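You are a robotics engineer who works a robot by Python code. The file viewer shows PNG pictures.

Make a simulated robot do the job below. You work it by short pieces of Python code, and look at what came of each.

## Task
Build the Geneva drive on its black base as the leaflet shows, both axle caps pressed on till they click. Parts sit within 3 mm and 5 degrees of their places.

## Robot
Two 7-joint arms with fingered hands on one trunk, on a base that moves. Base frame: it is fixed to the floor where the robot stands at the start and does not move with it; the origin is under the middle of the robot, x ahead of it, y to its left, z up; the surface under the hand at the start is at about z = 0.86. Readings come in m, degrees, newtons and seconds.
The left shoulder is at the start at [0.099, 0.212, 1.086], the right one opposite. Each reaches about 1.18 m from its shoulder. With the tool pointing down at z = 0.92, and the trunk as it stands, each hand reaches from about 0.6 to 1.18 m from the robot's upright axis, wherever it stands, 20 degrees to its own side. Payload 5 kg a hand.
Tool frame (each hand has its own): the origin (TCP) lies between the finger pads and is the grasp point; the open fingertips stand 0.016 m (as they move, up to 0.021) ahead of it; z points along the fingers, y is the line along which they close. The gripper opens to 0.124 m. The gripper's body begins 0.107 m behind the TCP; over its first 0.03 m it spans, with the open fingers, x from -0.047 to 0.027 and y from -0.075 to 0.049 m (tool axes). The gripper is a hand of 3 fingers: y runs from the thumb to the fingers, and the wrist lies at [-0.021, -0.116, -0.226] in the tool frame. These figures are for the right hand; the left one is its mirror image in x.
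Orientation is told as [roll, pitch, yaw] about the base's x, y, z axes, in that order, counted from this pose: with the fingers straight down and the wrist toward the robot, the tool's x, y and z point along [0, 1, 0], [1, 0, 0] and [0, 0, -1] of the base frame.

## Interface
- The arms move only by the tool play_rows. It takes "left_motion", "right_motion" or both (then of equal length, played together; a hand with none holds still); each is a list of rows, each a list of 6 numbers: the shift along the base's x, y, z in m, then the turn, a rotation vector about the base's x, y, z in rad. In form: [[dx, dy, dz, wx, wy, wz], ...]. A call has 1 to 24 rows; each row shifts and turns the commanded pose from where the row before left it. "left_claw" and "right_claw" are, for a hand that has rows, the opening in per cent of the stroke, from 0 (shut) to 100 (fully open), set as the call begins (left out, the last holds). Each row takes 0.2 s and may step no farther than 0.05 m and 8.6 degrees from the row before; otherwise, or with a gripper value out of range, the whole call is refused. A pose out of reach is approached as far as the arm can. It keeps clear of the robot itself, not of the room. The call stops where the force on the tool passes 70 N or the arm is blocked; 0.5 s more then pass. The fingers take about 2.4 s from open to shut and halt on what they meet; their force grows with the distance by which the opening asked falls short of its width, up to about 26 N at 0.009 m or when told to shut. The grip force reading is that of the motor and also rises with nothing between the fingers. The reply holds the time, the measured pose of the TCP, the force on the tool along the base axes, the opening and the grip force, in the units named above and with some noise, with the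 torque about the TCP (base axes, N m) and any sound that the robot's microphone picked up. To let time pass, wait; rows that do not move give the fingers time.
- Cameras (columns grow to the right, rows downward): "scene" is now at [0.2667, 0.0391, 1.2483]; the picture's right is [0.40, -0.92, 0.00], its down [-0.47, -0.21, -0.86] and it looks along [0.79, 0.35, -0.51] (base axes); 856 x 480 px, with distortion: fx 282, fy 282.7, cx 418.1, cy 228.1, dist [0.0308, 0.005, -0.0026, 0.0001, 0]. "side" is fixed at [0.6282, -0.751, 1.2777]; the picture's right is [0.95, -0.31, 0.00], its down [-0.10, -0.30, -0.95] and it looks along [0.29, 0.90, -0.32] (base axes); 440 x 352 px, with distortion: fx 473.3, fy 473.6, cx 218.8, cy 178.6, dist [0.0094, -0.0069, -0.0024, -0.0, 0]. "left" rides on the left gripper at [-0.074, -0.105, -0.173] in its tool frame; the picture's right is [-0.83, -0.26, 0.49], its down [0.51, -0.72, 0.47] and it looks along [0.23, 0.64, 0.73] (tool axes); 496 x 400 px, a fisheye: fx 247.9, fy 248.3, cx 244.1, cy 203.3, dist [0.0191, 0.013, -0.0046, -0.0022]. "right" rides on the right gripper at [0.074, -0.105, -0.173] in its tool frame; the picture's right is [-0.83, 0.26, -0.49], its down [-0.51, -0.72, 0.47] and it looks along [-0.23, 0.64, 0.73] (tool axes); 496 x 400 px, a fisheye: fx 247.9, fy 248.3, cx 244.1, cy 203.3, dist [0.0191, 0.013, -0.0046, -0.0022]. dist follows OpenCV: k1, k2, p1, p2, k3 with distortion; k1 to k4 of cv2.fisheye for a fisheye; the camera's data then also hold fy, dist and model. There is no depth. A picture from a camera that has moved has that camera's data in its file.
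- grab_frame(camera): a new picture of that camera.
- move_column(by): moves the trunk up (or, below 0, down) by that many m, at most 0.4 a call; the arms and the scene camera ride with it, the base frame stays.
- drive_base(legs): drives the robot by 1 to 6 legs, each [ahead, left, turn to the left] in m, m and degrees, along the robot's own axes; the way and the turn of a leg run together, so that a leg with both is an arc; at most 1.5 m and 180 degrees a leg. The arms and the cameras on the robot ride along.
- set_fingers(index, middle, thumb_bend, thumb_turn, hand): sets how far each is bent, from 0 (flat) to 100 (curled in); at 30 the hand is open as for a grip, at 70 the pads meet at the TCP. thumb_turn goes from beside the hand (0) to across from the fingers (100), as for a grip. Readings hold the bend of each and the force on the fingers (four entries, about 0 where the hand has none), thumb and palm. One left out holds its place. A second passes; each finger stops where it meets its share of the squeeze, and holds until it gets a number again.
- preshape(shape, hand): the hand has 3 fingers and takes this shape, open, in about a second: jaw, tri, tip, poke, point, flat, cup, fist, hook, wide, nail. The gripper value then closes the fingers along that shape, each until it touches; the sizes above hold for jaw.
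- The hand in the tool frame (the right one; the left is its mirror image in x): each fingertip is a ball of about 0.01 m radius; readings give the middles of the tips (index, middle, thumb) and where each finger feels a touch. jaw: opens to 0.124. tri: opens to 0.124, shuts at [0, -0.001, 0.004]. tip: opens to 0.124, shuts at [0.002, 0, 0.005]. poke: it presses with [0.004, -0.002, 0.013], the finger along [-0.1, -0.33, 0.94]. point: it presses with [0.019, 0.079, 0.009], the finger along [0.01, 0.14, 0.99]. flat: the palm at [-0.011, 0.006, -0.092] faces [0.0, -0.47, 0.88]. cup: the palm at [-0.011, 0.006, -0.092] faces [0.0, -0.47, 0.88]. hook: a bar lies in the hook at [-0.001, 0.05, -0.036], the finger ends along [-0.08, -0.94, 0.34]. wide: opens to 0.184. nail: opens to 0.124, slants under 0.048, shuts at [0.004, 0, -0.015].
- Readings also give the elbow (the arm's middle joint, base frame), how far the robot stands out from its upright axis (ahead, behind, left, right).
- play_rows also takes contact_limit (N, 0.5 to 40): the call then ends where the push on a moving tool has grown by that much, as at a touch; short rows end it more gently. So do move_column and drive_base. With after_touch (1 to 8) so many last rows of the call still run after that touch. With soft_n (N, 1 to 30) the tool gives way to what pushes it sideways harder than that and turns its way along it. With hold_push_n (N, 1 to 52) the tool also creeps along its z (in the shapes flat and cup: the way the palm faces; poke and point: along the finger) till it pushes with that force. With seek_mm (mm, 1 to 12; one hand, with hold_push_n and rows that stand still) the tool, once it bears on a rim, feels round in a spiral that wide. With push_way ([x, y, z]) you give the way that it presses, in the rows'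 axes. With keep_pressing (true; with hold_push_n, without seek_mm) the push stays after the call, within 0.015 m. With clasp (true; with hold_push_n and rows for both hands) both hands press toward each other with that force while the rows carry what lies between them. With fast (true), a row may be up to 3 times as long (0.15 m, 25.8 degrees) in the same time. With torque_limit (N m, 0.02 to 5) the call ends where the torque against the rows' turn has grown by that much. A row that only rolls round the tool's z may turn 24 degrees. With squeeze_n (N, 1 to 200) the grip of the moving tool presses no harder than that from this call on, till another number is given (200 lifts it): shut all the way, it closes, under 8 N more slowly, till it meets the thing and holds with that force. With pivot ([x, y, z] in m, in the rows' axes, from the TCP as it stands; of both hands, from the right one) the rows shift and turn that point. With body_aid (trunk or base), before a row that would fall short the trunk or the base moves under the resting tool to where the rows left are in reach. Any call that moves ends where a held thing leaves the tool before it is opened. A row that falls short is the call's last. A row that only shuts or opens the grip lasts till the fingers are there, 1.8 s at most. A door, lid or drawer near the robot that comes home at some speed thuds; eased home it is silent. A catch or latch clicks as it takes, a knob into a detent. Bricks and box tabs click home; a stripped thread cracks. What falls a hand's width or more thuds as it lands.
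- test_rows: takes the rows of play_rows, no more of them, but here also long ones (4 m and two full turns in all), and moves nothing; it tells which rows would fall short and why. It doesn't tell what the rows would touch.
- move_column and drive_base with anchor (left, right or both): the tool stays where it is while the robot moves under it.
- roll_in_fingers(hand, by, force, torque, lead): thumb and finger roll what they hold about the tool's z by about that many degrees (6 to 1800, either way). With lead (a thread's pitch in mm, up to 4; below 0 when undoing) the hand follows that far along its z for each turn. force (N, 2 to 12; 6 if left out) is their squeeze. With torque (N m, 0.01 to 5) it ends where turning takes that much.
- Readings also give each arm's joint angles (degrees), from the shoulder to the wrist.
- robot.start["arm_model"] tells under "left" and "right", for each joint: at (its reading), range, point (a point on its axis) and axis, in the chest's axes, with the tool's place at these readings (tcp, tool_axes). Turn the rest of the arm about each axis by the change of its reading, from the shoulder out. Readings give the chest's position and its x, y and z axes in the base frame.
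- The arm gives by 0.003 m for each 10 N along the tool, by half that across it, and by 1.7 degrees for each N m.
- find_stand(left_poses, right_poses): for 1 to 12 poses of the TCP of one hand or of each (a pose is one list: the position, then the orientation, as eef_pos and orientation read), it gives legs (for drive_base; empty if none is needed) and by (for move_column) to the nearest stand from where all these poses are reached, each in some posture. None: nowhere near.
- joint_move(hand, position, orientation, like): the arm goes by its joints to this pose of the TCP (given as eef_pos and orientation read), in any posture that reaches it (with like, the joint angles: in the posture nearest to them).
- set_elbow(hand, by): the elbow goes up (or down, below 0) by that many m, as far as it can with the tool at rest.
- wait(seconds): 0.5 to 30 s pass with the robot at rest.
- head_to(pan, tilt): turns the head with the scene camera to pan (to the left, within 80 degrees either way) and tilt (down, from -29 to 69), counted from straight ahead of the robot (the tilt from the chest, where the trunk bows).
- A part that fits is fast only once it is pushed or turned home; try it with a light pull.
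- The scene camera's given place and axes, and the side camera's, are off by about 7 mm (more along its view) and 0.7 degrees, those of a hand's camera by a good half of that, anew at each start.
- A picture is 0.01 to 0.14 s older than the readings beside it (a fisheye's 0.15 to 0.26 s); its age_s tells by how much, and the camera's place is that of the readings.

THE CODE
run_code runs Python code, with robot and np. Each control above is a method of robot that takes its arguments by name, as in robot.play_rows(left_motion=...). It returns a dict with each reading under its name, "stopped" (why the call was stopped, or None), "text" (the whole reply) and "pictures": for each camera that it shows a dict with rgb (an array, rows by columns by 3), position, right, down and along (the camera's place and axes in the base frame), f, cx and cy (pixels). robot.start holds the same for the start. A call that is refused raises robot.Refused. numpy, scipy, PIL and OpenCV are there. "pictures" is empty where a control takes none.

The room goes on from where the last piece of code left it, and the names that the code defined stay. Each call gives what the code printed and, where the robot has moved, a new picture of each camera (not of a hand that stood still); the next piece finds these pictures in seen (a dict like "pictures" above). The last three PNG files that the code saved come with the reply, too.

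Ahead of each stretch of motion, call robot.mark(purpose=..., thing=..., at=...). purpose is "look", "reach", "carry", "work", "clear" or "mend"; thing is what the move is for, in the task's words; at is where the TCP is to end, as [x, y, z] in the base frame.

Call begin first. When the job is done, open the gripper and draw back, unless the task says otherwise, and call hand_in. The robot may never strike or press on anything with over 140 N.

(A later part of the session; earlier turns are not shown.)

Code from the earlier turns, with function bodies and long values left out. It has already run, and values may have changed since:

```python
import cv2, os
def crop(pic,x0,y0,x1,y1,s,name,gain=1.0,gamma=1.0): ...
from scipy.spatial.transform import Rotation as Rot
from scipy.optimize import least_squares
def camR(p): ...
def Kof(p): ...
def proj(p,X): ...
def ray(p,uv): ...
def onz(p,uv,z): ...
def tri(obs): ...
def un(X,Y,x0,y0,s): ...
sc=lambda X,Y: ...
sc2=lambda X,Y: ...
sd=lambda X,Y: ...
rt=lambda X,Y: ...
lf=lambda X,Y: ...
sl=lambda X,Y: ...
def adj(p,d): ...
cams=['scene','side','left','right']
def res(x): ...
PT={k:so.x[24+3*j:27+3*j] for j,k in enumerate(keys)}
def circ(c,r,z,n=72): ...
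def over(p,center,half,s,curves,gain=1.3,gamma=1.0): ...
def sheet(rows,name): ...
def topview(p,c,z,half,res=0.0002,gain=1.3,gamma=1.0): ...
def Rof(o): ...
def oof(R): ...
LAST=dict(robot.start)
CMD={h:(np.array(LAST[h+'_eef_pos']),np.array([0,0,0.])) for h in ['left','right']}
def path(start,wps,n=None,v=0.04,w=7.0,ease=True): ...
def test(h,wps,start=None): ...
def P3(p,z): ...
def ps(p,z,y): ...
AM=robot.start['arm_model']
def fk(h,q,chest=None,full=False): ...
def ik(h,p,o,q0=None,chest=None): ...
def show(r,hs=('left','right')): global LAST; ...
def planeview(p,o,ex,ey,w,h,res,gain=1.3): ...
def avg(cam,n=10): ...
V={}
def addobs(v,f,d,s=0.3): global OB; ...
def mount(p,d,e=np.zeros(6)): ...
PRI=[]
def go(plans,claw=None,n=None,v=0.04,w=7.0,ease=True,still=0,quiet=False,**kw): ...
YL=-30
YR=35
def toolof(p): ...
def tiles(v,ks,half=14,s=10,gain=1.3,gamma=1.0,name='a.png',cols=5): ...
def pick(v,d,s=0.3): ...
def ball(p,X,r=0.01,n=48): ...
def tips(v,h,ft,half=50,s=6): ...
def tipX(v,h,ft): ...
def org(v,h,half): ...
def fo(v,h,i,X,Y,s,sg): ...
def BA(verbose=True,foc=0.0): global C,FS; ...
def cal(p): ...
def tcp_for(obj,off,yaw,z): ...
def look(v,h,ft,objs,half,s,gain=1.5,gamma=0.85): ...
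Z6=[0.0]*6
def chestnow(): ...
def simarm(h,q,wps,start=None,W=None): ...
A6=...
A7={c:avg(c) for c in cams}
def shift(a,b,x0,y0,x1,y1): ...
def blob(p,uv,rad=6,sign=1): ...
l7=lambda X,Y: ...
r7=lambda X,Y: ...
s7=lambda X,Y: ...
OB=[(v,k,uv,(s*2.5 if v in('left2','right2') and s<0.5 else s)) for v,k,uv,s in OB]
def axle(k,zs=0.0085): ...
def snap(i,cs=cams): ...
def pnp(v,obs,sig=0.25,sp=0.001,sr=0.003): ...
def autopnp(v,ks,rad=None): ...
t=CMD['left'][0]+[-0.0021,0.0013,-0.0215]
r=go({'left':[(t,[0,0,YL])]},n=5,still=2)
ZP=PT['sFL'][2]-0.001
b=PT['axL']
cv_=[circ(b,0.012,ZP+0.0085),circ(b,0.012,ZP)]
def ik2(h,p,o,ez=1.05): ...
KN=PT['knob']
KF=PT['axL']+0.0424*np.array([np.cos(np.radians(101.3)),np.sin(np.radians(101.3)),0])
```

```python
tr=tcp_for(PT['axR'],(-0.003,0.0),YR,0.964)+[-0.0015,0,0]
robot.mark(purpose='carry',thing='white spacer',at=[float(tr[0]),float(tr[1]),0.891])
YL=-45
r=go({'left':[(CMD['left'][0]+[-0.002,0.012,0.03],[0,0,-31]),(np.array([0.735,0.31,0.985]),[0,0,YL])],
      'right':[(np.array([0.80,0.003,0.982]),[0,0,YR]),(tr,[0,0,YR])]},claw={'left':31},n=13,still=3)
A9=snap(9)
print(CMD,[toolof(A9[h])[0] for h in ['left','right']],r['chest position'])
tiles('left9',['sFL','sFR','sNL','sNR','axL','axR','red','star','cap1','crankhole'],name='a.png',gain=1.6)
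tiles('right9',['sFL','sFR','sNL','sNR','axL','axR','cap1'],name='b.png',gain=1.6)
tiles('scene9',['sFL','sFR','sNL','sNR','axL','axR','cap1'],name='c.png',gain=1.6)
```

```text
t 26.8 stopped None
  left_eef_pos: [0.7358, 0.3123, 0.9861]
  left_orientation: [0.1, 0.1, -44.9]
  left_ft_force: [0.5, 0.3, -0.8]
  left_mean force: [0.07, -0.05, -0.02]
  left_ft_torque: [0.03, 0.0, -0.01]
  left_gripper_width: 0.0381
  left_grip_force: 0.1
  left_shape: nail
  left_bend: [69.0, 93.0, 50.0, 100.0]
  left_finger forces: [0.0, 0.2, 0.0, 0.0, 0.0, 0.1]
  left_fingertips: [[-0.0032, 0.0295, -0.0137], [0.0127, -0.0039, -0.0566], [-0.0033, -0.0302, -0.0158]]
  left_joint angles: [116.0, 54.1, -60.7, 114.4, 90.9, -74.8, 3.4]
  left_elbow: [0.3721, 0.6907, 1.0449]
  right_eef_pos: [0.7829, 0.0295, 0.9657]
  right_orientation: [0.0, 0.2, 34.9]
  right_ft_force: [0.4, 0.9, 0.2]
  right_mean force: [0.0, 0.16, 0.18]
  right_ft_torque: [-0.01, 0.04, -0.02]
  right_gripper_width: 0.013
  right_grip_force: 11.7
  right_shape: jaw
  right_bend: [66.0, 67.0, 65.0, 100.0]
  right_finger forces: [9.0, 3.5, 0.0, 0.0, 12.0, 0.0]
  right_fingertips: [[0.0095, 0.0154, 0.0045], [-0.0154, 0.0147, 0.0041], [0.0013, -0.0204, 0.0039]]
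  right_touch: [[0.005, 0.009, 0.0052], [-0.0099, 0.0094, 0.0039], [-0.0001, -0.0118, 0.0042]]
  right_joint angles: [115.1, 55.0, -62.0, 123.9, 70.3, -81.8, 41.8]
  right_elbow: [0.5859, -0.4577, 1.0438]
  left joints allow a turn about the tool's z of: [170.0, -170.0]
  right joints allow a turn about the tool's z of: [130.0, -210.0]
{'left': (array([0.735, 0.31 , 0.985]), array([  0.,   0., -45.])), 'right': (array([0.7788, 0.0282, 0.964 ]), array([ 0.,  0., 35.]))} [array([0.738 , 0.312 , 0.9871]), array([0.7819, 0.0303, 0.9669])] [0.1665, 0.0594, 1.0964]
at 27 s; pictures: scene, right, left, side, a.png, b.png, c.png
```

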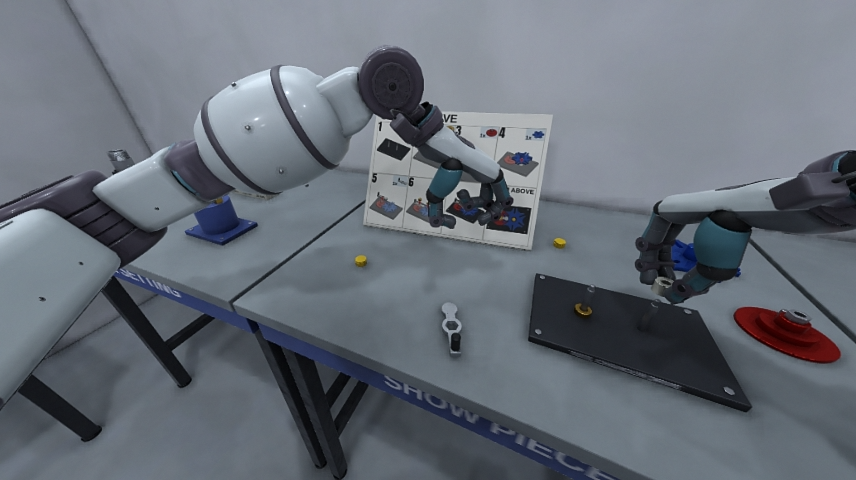

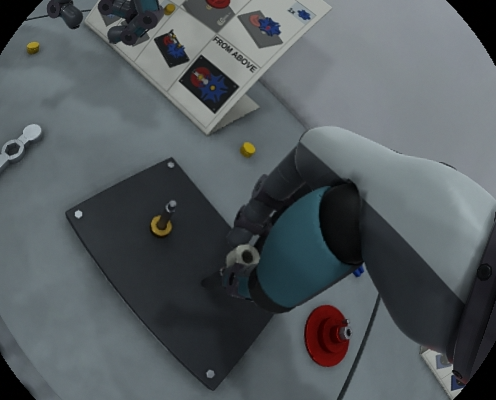

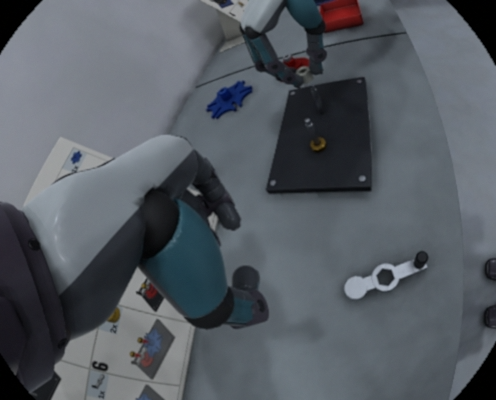

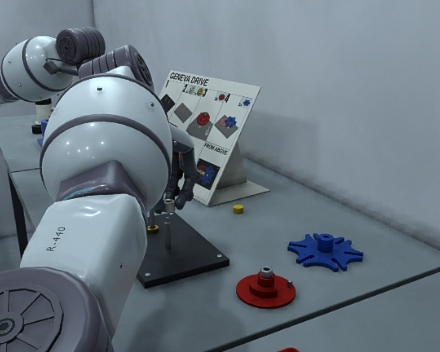

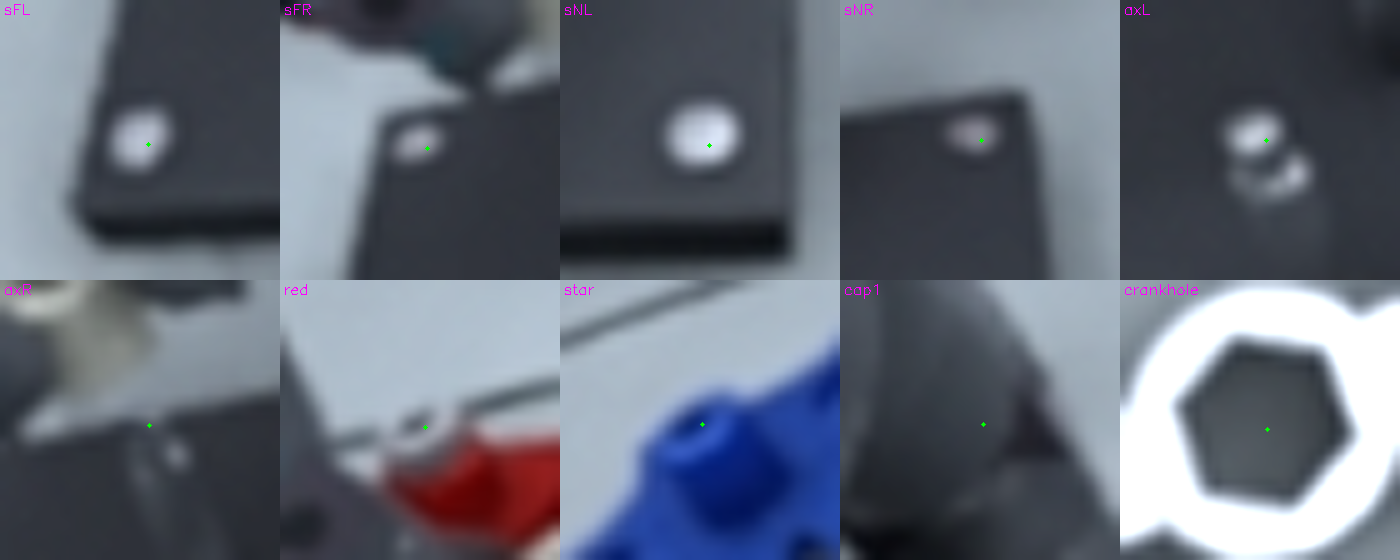

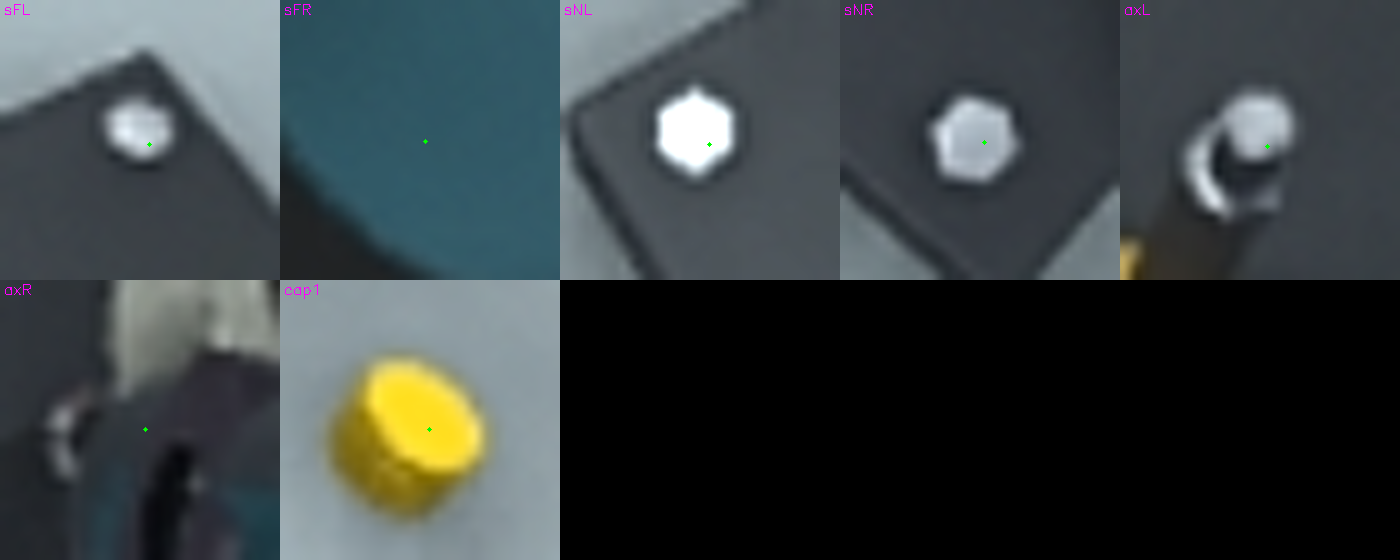

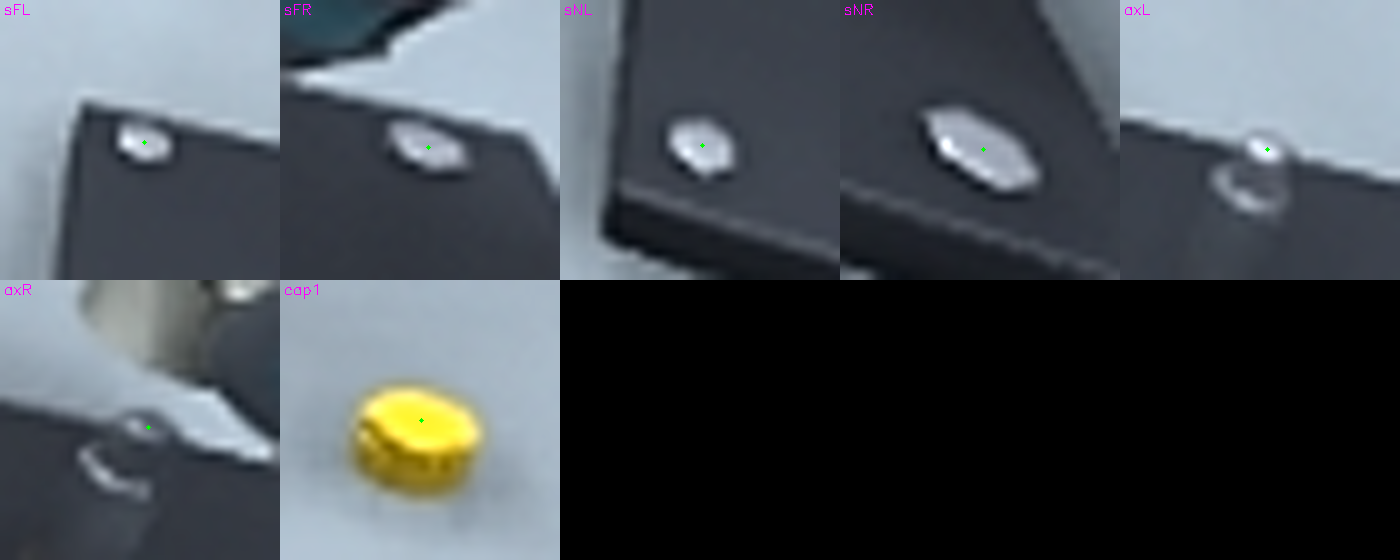

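```python
pick('left9',dict(sFL=(140,139),sFR=(418,142),sNL=(703,135),sNR=(973,134),axL=(1254,133),crankhole=(1265,421)),0.25)
pick('right9',dict(sFL=(139,129),sNL=(695,132),sNR=(974,140),axL=(1259,125),cap1=(426,415)),0.25)
pick('scene9',dict(sFL=(144,142),sFR=(428,146),sNL=(702,146),sNR=(981,149),axL=(1266,147),axR=(147,426),cap1=(421,419)),0.25)
BA(['axL','axR'],foc=0.002)
C['side9']=cal(V['side9'])
W=np.array([PT['axR'][0]+0.002,PT['axR'][1],0.965])
def wt(vs,W,halfs,cv_=[],name='a.png',size=720):
    global WT; WT={}; out=[]
    for i,(v,hf) in enumerate(zip(vs,halfs)):
        s=size//(2*hf); uv=proj(C[v],W)[0]; WT[v]=(int(round(uv[0]))-hf,int(round(uv[1]))-hf,s,(i%2)*size,(i//2)*size)
        out.append(over(C[v],W,hf,s,cv_,1.6,0.85))
    sheet([out[i:i+2] for i in range(0,len(out),2)],name)
def wpick(v,X,Y): return un(X-WT[v][3],Y-WT[v][4],*WT[v][:3])
wt(['right9','left9','scene9','side9'],W-[0,0,0.015],[30,20,24,20],axle('axR'))
```

```text
cost 104.7 dof 317 focal [-0.0005 -0.     -0.0002  0.0003] [0.0014 0.0019 0.0016 0.0017]
scene [-0.0029  0.0023  0.0065  0.0068  0.0004 -0.0151]
side [ 0.0037  0.0003 -0.0006  0.0067  0.0033  0.0063]
left [-0.0024 -0.0033 -0.0008  0.0101  0.0012  0.0029]
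right [ 0.0032  0.0014  0.0123  0.0015  0.0023 -0.    ]
axL [0.7662 0.1045 0.9326] [0.7 0.4 0.8]
axR [0.7819 0.0258 0.9329] [0.8 0.5 0.8]
view err {'left2': [0.2, 0.1, 2.0, -3.5, -4.1, 2.8]}
at 27 s; pictures: a.png
```

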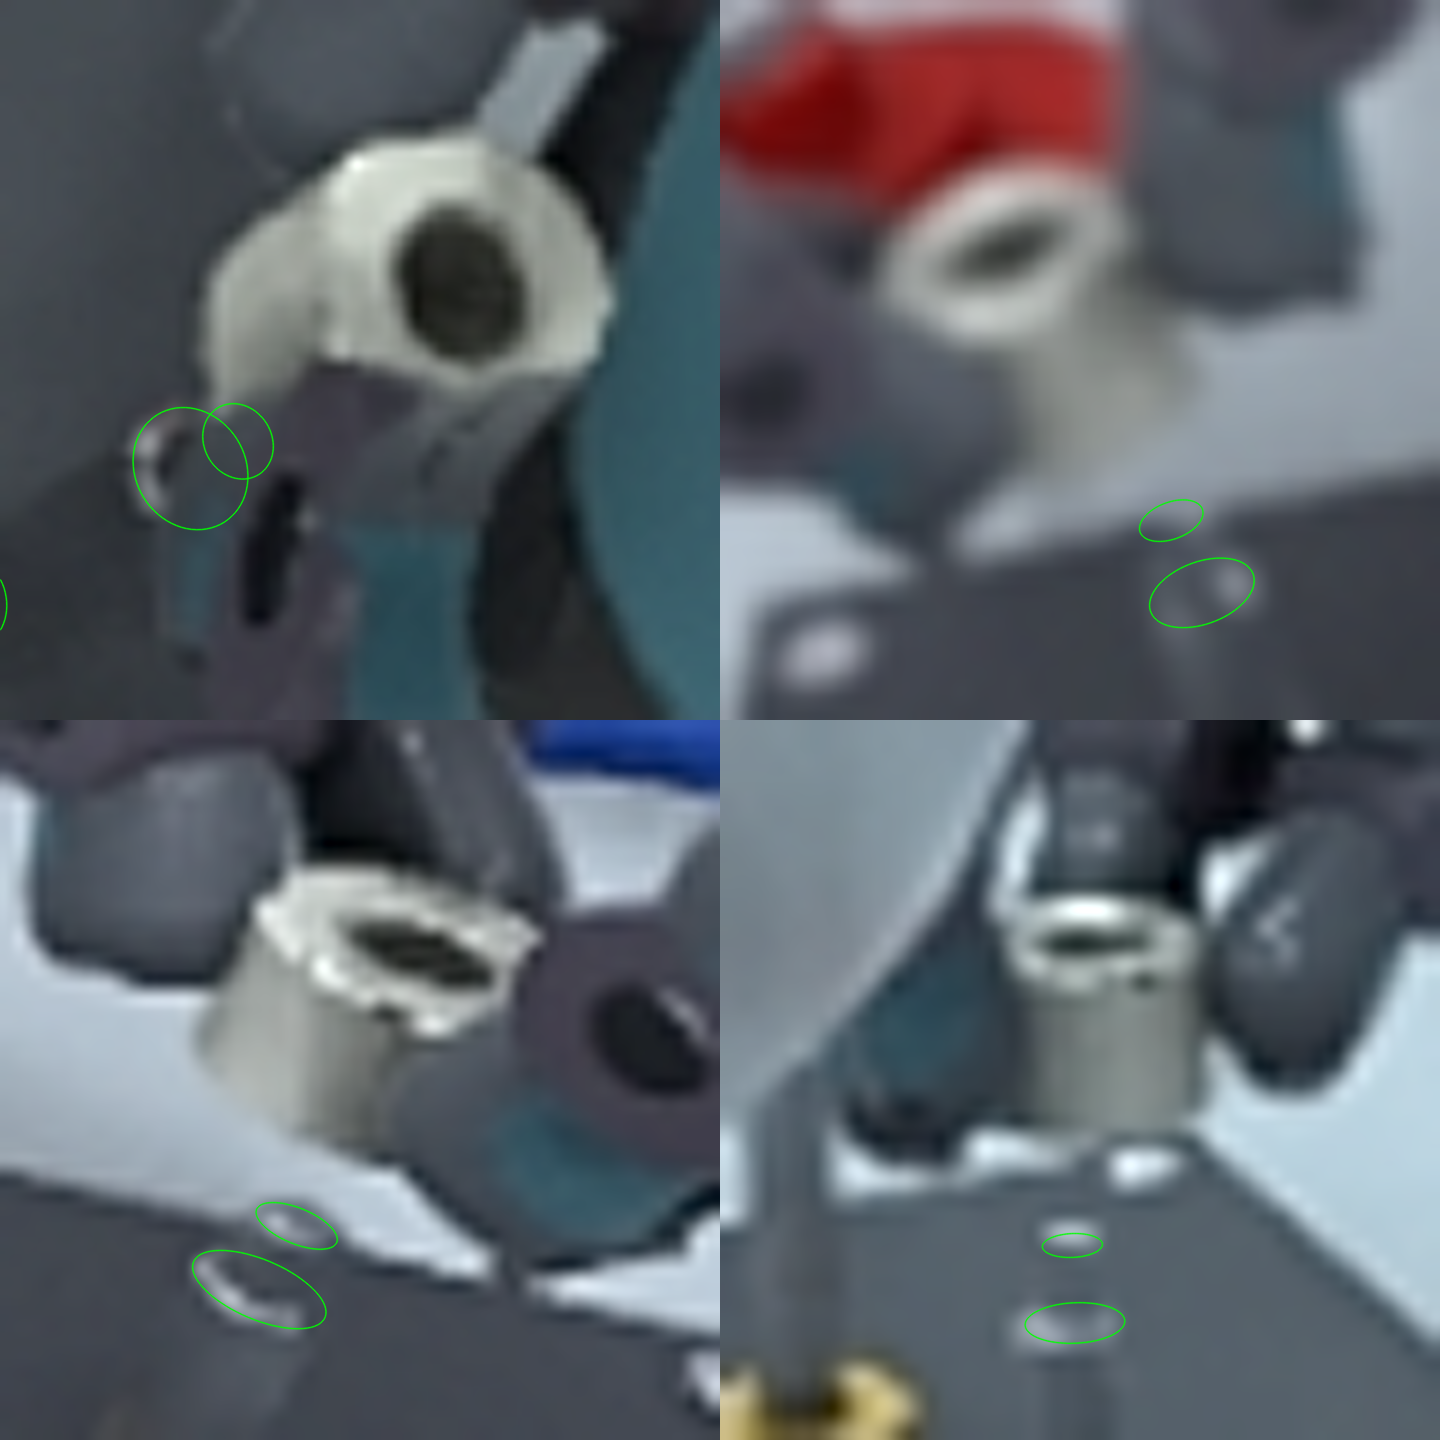

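```python
X,e=tri([(C[v],wpick(v,*xy)) for v,xy in [('right9',(460,281)),('left9',(1008,252)),('scene9',(418,953)),('side9',(1097,945))]]); print(X,e,X-PT['axR'])
X,e=tri([(C[v],wpick(v,*xy)) for v,xy in [('right9',(460,281)),('left9',(1008,252)),('scene9',(418,953))]]); print(X,e,X-PT['axR'])
W9=X
def cyl(c,r,h,ax=(0,0,1),rin=None):
    ax=np.array(ax,float); ax/=np.linalg.norm(ax); a=np.cross([0,1,0],ax); a/=np.linalg.norm(a); b=np.cross(ax,a); t=np.linspace(0,2*np.pi,73)[:,None]; u=np.cos(t)*a+np.sin(t)*b
    return [c+r*u,c-h*ax+r*u]+([c+rin*u] if rin else [])
wt(['right9','left9','scene9','side9'],W-[0,0,0.015],[30,20,24,20],axle('axR')+cyl(X,0.012,0.017,rin=0.0056))
```

```text
[0.7854 0.0273 0.9642] [array([0.3, 0.1]), array([-0.1,  0.2]), array([ 0.1, -0.1]), array([-0.2,  0. ])] [0.0035 0.0015 0.0313]
[0.785  0.0275 0.9644] [array([0. , 0.1]), array([0.1, 0.1]), array([ 0.1, -0.1])] [0.0031 0.0017 0.0316]
at 27 s; pictures: a.png
```

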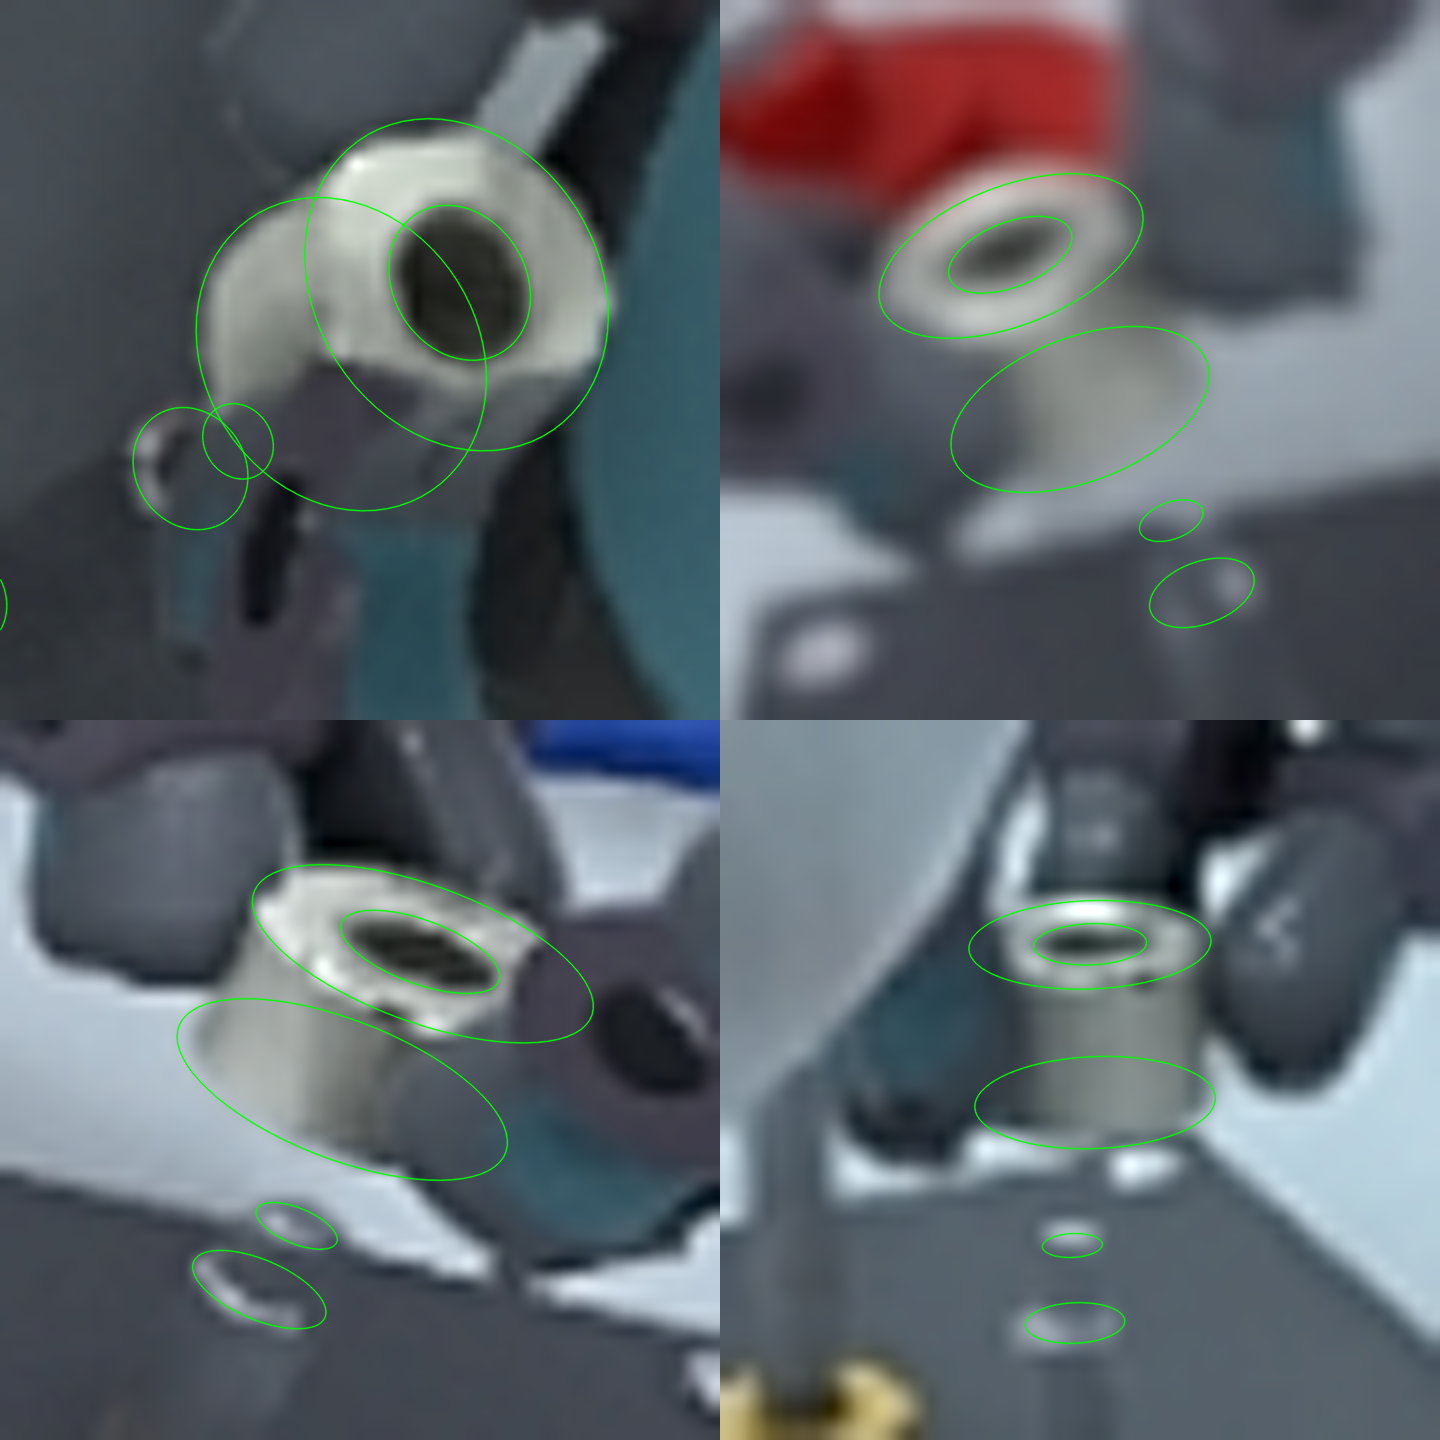

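```python
def rel(h,rows,**kw):
    r=robot.play_rows(**{h+'_motion':[list(map(float,np.r_[x,np.zeros(6-len(x))])) for x in rows]},**kw); show(r,(h,))
    tot=np.sum([np.r_[x,np.zeros(6-len(x))] for x in rows],0)
    if r['stopped'] or any(k in kw for k in('hold_push_n','soft_n')): CMD[h]=(np.array(r[h+'_eef_pos']),CMD[h][1]+np.degrees(tot[3:])*(0 if r['stopped'] else 1))
    else: CMD[h]=(CMD[h][0]+tot[:3],CMD[h][1]+np.degrees(tot[3:]))
    return r
robot.mark(purpose='carry',thing='white spacer',at=[0.7797,0.0278,0.889])
d=np.array([-0.0032,-0.0017,0])
rows=[d*0.4+[0,0,-0.002],d*0.4+[0,0,-0.003],d*0.2+[0,0,-0.003]]+[[0,0,-0.003]]*7+[[0,0,-0.005]]*8+[[0,0,-0.0025]]*4
print(np.sum(rows,0))
r=rel('right',rows,contact_limit=4)
A10=snap(10)
for v in ['right10','left10','scene10','side10']: C[v]=cal(V[v])
W=P3(PT['axR'],r['right_eef_pos'][2]-0.0013)
wt(['right10','left10','scene10','side10'],W-[0,0,0.005],[30,20,24,20],cyl(W,0.012,0.016))
```

```text
[-0.0032 -0.0017 -0.079 ]
t 31.9 stopped stopped in row 22 (right hand): the force on the tool changed by as much as was asked; the commanded pose now lies on the row's line, as far along as the tool got
  right_eef_pos: [0.7772, 0.0287, 0.8903]
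  right_orientation: [0.0, 0.1, 34.9]
  right_ft_force: [1.6, 1.9, 1.0]
  right_ft_torque: [0.04, -0.02, 0.02]
  right_gripper_width: 0.0125
  right_grip_force: 11.4
  right_shape: jaw
  right_bend: [66.0, 66.0, 65.0, 100.0]
  right_finger forces: [9.6, 5.5, 0.1, 0.1, 12.0, 0.0]
  right_fingertips: [[0.0095, 0.0154, 0.0045], [-0.015, 0.0149, 0.005], [-0.0006, -0.0193, 0.0045]]
  right_touch: [[0.0054, 0.0089, 0.0048], [-0.0098, 0.0089, 0.005], [0.0, -0.0112, 0.0039]]
  right_joint angles: [108.0, 56.7, -64.7, 126.1, 63.0, -76.3, 42.9]
  right_elbow: [0.5726, -0.4706, 1.0148]
  right joints allow a turn about the tool's z of: [120.0, -210.0]
  stopped in row 22 (right hand): the force on the tool changed by as much as was asked; the commanded pose now lies on the row's line, as far along as the tool got
at 32 s; pictures: scene, right, side, a.png
```

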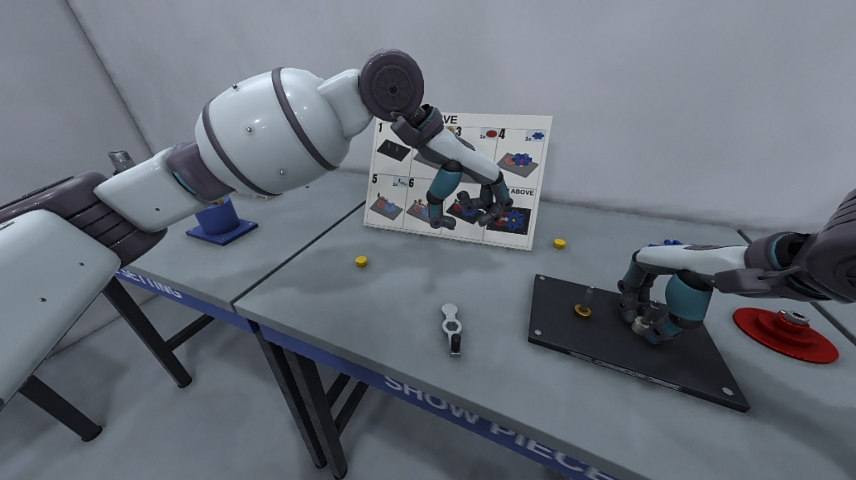

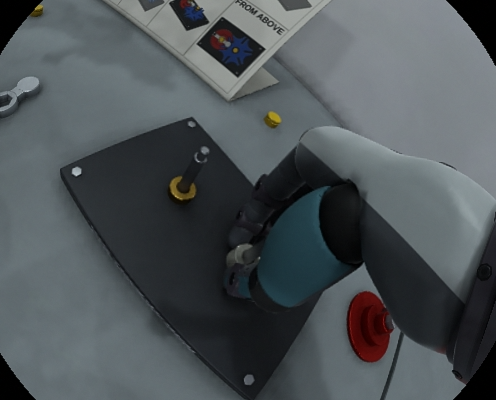

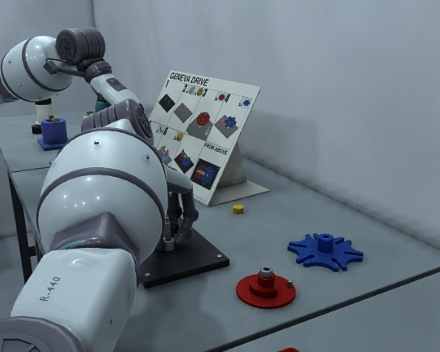

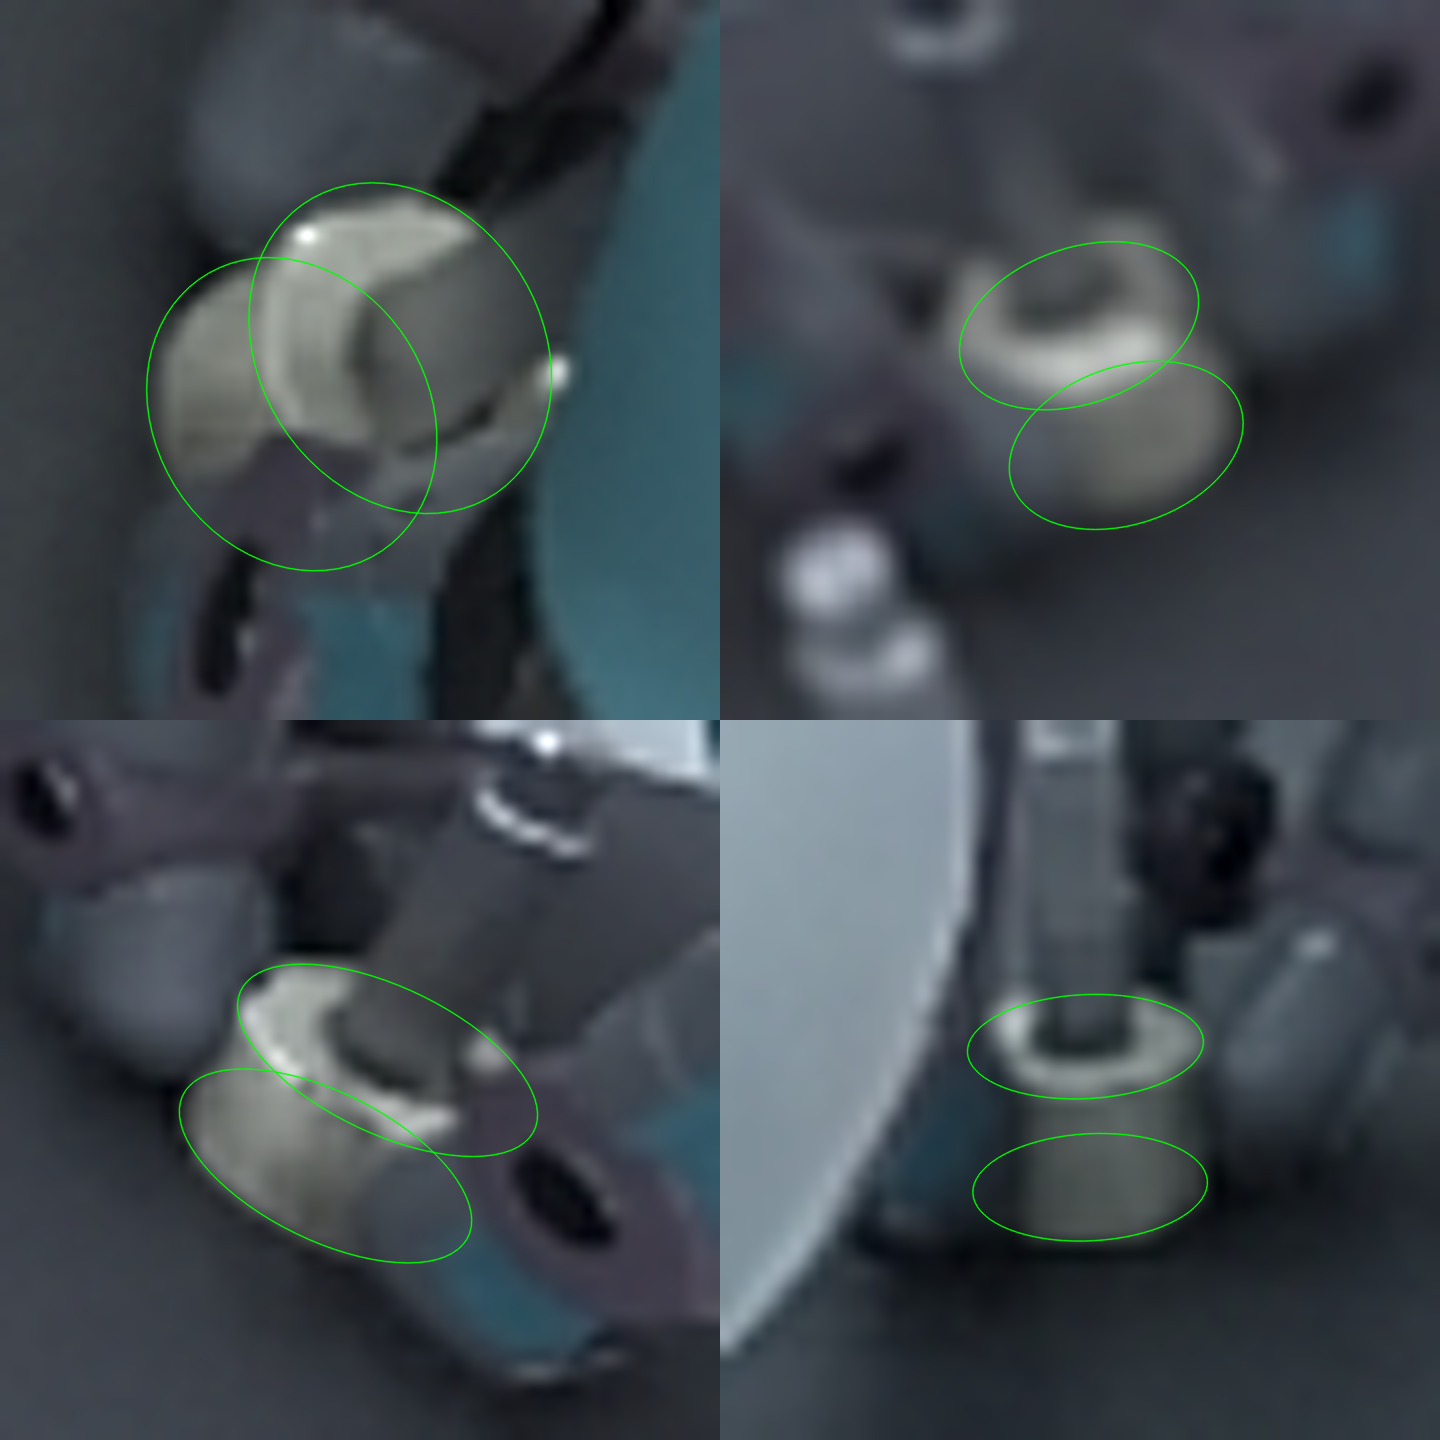

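```python
autopnp('right10',['sFL','sNR','sNL'])
RC=PT['red'].copy(); print(RC)
def hexa(c,af,z,ang):
    t=np.radians(ang+30+60*np.arange(7)); R=af/2/np.cos(np.pi/6); return np.c_[c[0]+R*np.cos(t),c[1]+R*np.sin(t),np.full(7,z)]
def dirv(a): return np.array([np.cos(np.radians(a)),np.sin(np.radians(a)),0])
def redmodel(c,zb,ang):
    p=c+0.04*dirv(ang)
    return [circ(c,0.048,zb),circ(c,0.048,zb+0.006),circ(c,0.0285,zb+0.006),circ(c,0.0285,zb+0.015),circ(c,0.015,zb+0.031),hexa(c,0.019,zb+0.040,ang),circ(c,0.0055,zb+0.040),circ(p,0.0035,zb+0.006),circ(p,0.0035,zb+0.016)]
vs=['right9','right10','scene3','side0','right7','scene0']
hf=[45,45,60,40,45,36]
sheet([[cv2.resize(over(C[v],P3(RC,0.875),h,10,redmodel(RC,0.860,-8),1.7,0.8),(640,640),interpolation=cv2.INTER_AREA) for v,h in list(zip(vs,hf))[i:i+2]] for i in (0,2)],'a.png')
sheet([[cv2.resize(over(C[v],P3(RC,0.875),h,10,[],1.9,0.75),(640,640),interpolation=cv2.INTER_AREA) for v,h in list(zip(vs,hf))[i:i+2]] for i in (0,2)],'b.png')
sheet([[topview(C[v],RC,RC[2],0.02,0.0001,1.6,0.8) for v in ['right9','scene3','right0']]],'c.png')
```

```text
right10 pnp [-0.1  0.4 -0.4  2.9 -0.8 -2.2] res [ 0.47  0.11 -0.08 -0.19 -0.36  0.06]
[ 0.9051 -0.144   0.9004]
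at 32 s; pictures: a.png, b.png, c.png
```

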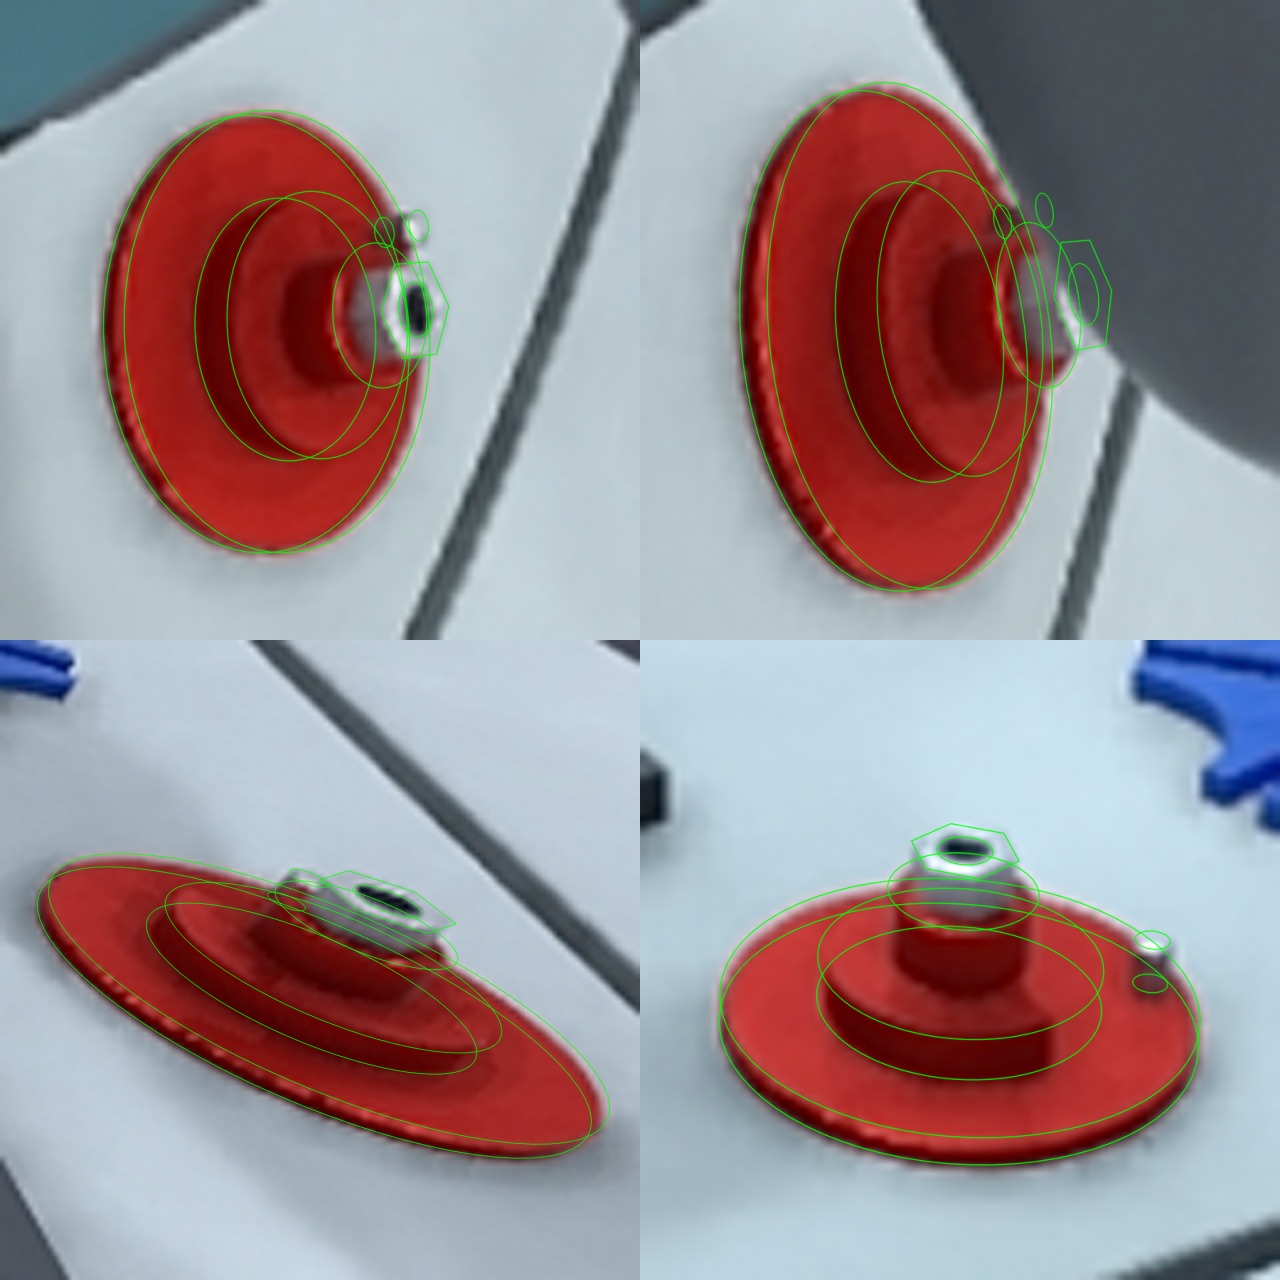

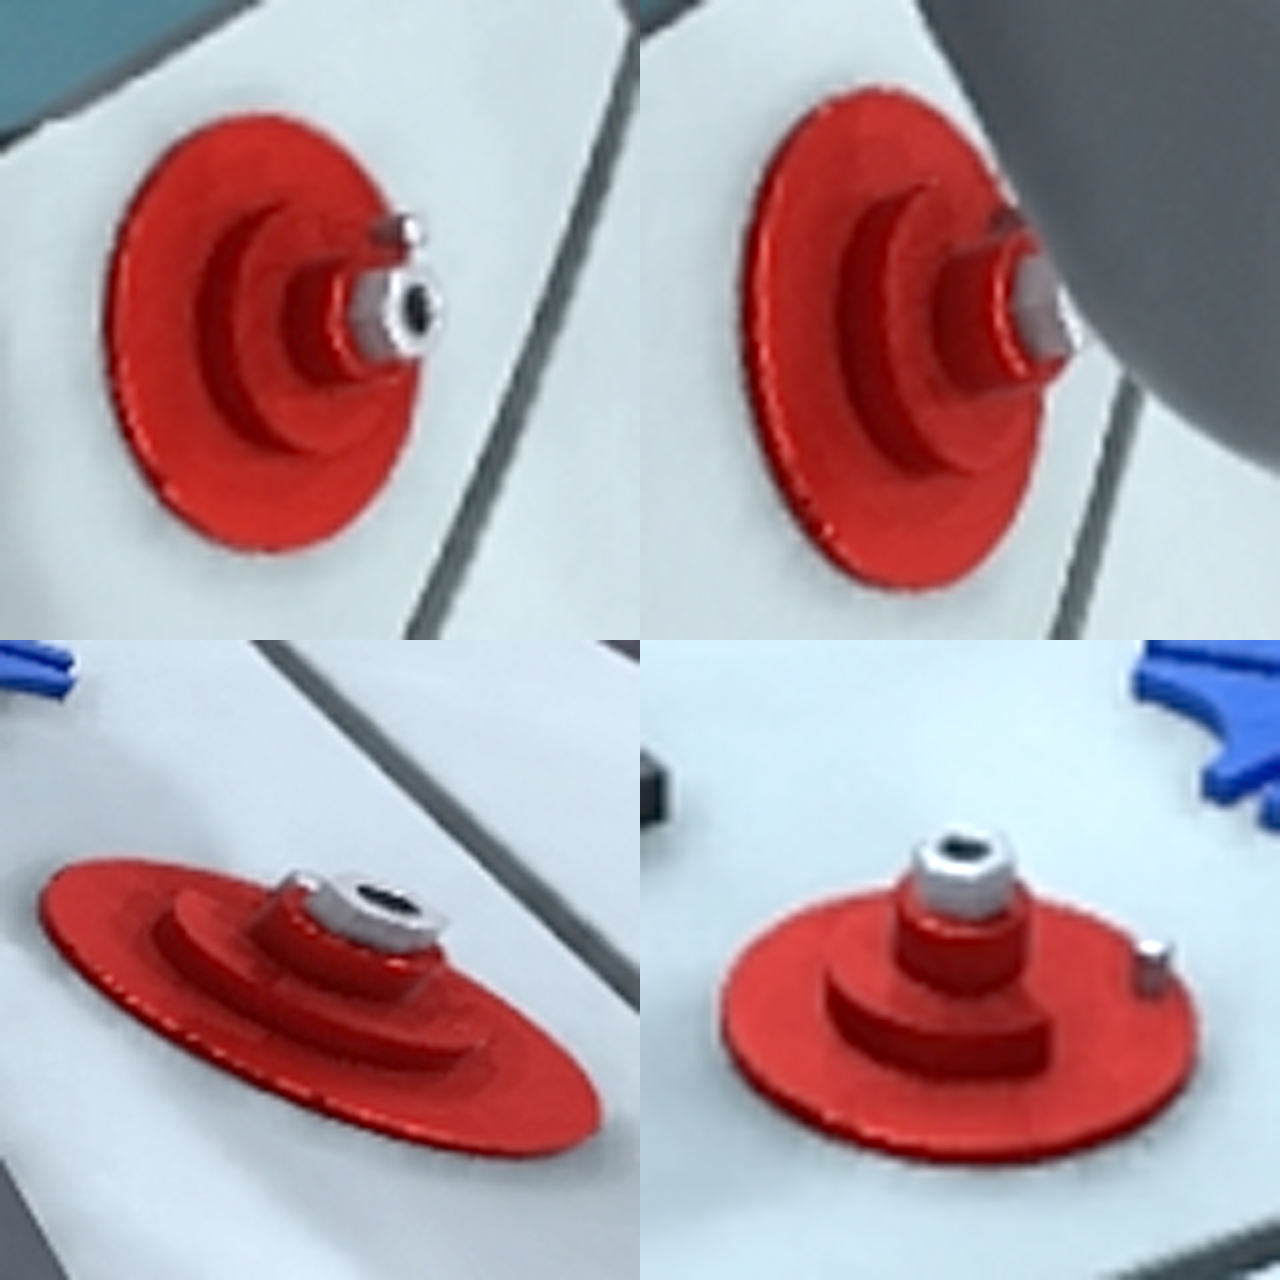

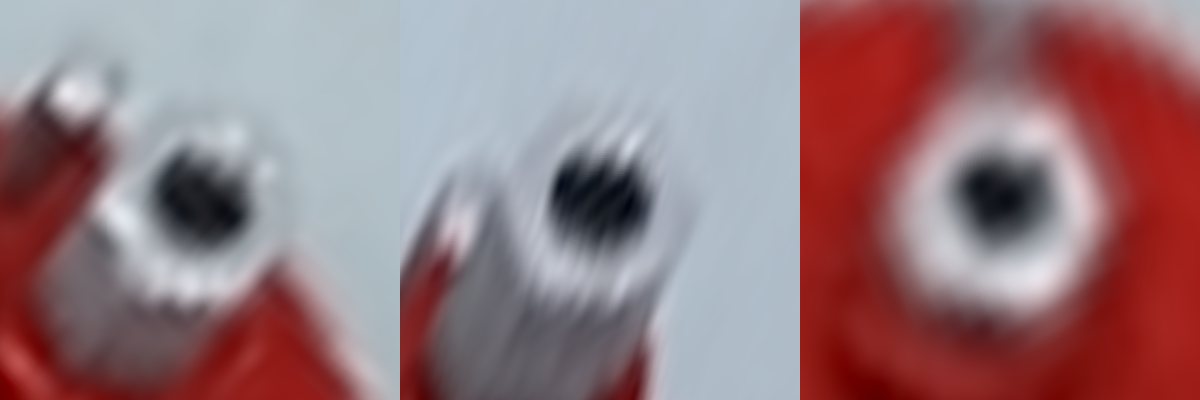

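```python
def wp_(v,X,Y,x0,y0,h): 
    uv=proj(C[v],P3(RC,0.875))[0]; s=640/(2*h); return un(X-x0,Y-y0,int(round(uv[0]))-h,int(round(uv[1]))-h,s)
X,e=tri([(C['right9'],wp_('right9',414,228,0,0,45)),(C['scene3'],wp_('scene3',305,881,0,640,60)),(C['side0'],wp_('side0',1153,948,640,640,40))]); print('pin',X,e,np.hypot(*(X-RC)[:2]),np.degrees(np.arctan2(*(X-RC)[1::-1])))
dA=PT['axL']-PT['axR']; d2=(PT['sFL']+PT['sNL']-PT['sFR']-PT['sNR']); print('axis',np.degrees(np.arctan2(dA[1],dA[0])),np.degrees(np.arctan2(d2[1],d2[0])),np.linalg.norm(dA))
YR0=-35
th=tcp_for(RC,(-0.003,0.0),YR0,0.93)
up=CMD['right'][0]+[0.001,0,0.07]
t=test('right',[(up,[0,0,35]),(th,[0,0,YR0]),(th-[0,0,0.04],[0,0,YR0]),(th+[0,0,0.06],[0,0,YR0]),(P3(PT['axL'],0.98),[0,0,YR0+109.5]),(P3(PT['axL'],0.91),[0,0,YR0+109.5])])
print(ik2('right',th-[0,0,0.04],[0,0,YR0],1.02),ik2('right',P3(PT['axL'],0.91),[0,0,YR0+109.5],1.02))
if 'short' not in t['text']:
    robot.mark(purpose='clear',thing='white spacer',at=up.tolist())
    r=rel('right',[Z6,Z6,[0.001,0,0.004],[0,0,0.012],[0,0,0.02],[0,0,0.024]],right_claw=34)
    robot.mark(purpose='reach',thing='red driver wheel',at=(th-[0,0,0.04]).tolist())
    r=go({'right':[(np.array([0.80,0.005,0.975]),[0,0,27]),(th+[-0.012,0.015,0.03],[0,0,YR0+4]),(th,[0,0,YR0])]},still=2)
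    A11=snap(11)
    print(CMD,toolof(A11['right'])[0])
    for v in ['right11','left11','scene11','side11']: C[v]=cal(V[v])
    wt(['right11','scene11','side11'],P3(RC,0.89),[60,72,45],redmodel(RC,0.860,-8.5))
```

```text
pin [ 0.9449 -0.1499  0.8744] [array([-0.1, -0.1]), array([0.3, 0.2]), array([ 0. , -0.1])] 0.04017632899283415 -8.451075219460805
axis 101.3006130460931 101.03014666322258 0.08021102158901626
right every row is in reach
right fingertips at the last pose, as now bent (base frame): [[0.763, 0.121, 0.905], [0.786, 0.114, 0.905], [0.762, 0.086, 0.906]]
(array([ 110.,   56.,  -66.,  111.,   47., -105.,   89.]), np.float64(0.0), array([ 0.5761, -0.4629,  1.02  ])) (array([112.,  49., -67., 116.,  87., -68.,   1.]), np.float64(0.0), array([ 0.6129, -0.416 ,  1.02  ]))
t 34.8 stopped None
  right_eef_pos: [0.7787, 0.0296, 0.9509]
  right_orientation: [0.0, 0.2, 34.9]
  right_ft_force: [0.2, -0.1, 0.0]
  right_ft_torque: [-0.01, 0.02, 0.0]
  right_gripper_width: 0.0415
  right_grip_force: 0.2
  right_shape: jaw
  right_bend: [56.0, 56.0, 57.0, 100.0]
  right_finger forces: [0.1, 0.0, 0.1, 0.0, 0.0, 0.0]
  right_fingertips: [[0.0087, 0.0314, 0.0051], [-0.0154, 0.0313, 0.0049], [0.0002, -0.0318, 0.0038]]
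  right_joint angles: [112.4, 55.3, -61.3, 124.8, 68.6, -81.3, 41.9]
  right_elbow: [0.5816, -0.4587, 1.0318]
  right joints allow a turn about the tool's z of: [140.0, -210.0]
t 38.1 stopped None
  right_eef_pos: [0.9084, -0.1448, 0.9304]
  right_orientation: [-0.1, 0.3, -35.3]
  right_ft_force: [0.1, 0.4, 0.7]
  right_mean force: [0.39, -0.12, -0.44]
  right_ft_torque: [-0.01, 0.03, -0.02]
  right_gripper_width: 0.0415
  right_grip_force: 0.0
  right_shape: jaw
  right_bend: [56.0, 56.0, 57.0, 100.0]
  right_finger forces: [0.1, 0.0, 0.1, 0.1, 0.0, 0.0]
  right_fingertips: [[0.0087, 0.0314, 0.0051], [-0.0154, 0.0313, 0.0049], [0.0002, -0.0318, 0.0038]]
  right_joint angles: [113.7, 55.9, -65.6, 110.3, 49.9, -107.7, 87.6]
  right_elbow: [0.5834, -0.4619, 1.0381]
  right joints allow a turn about the tool's z of: [90.0, -250.0]
{'left': (array([0.735, 0.31 , 0.985]), array([  0.,   0., -45.])), 'right': (array([ 0.9069, -0.1415,  0.93  ]), array([  0.,   0., -35.]))} [ 0.9085 -0.145   0.931 ]
at 38 s; pictures: scene, right, side, a.png
```

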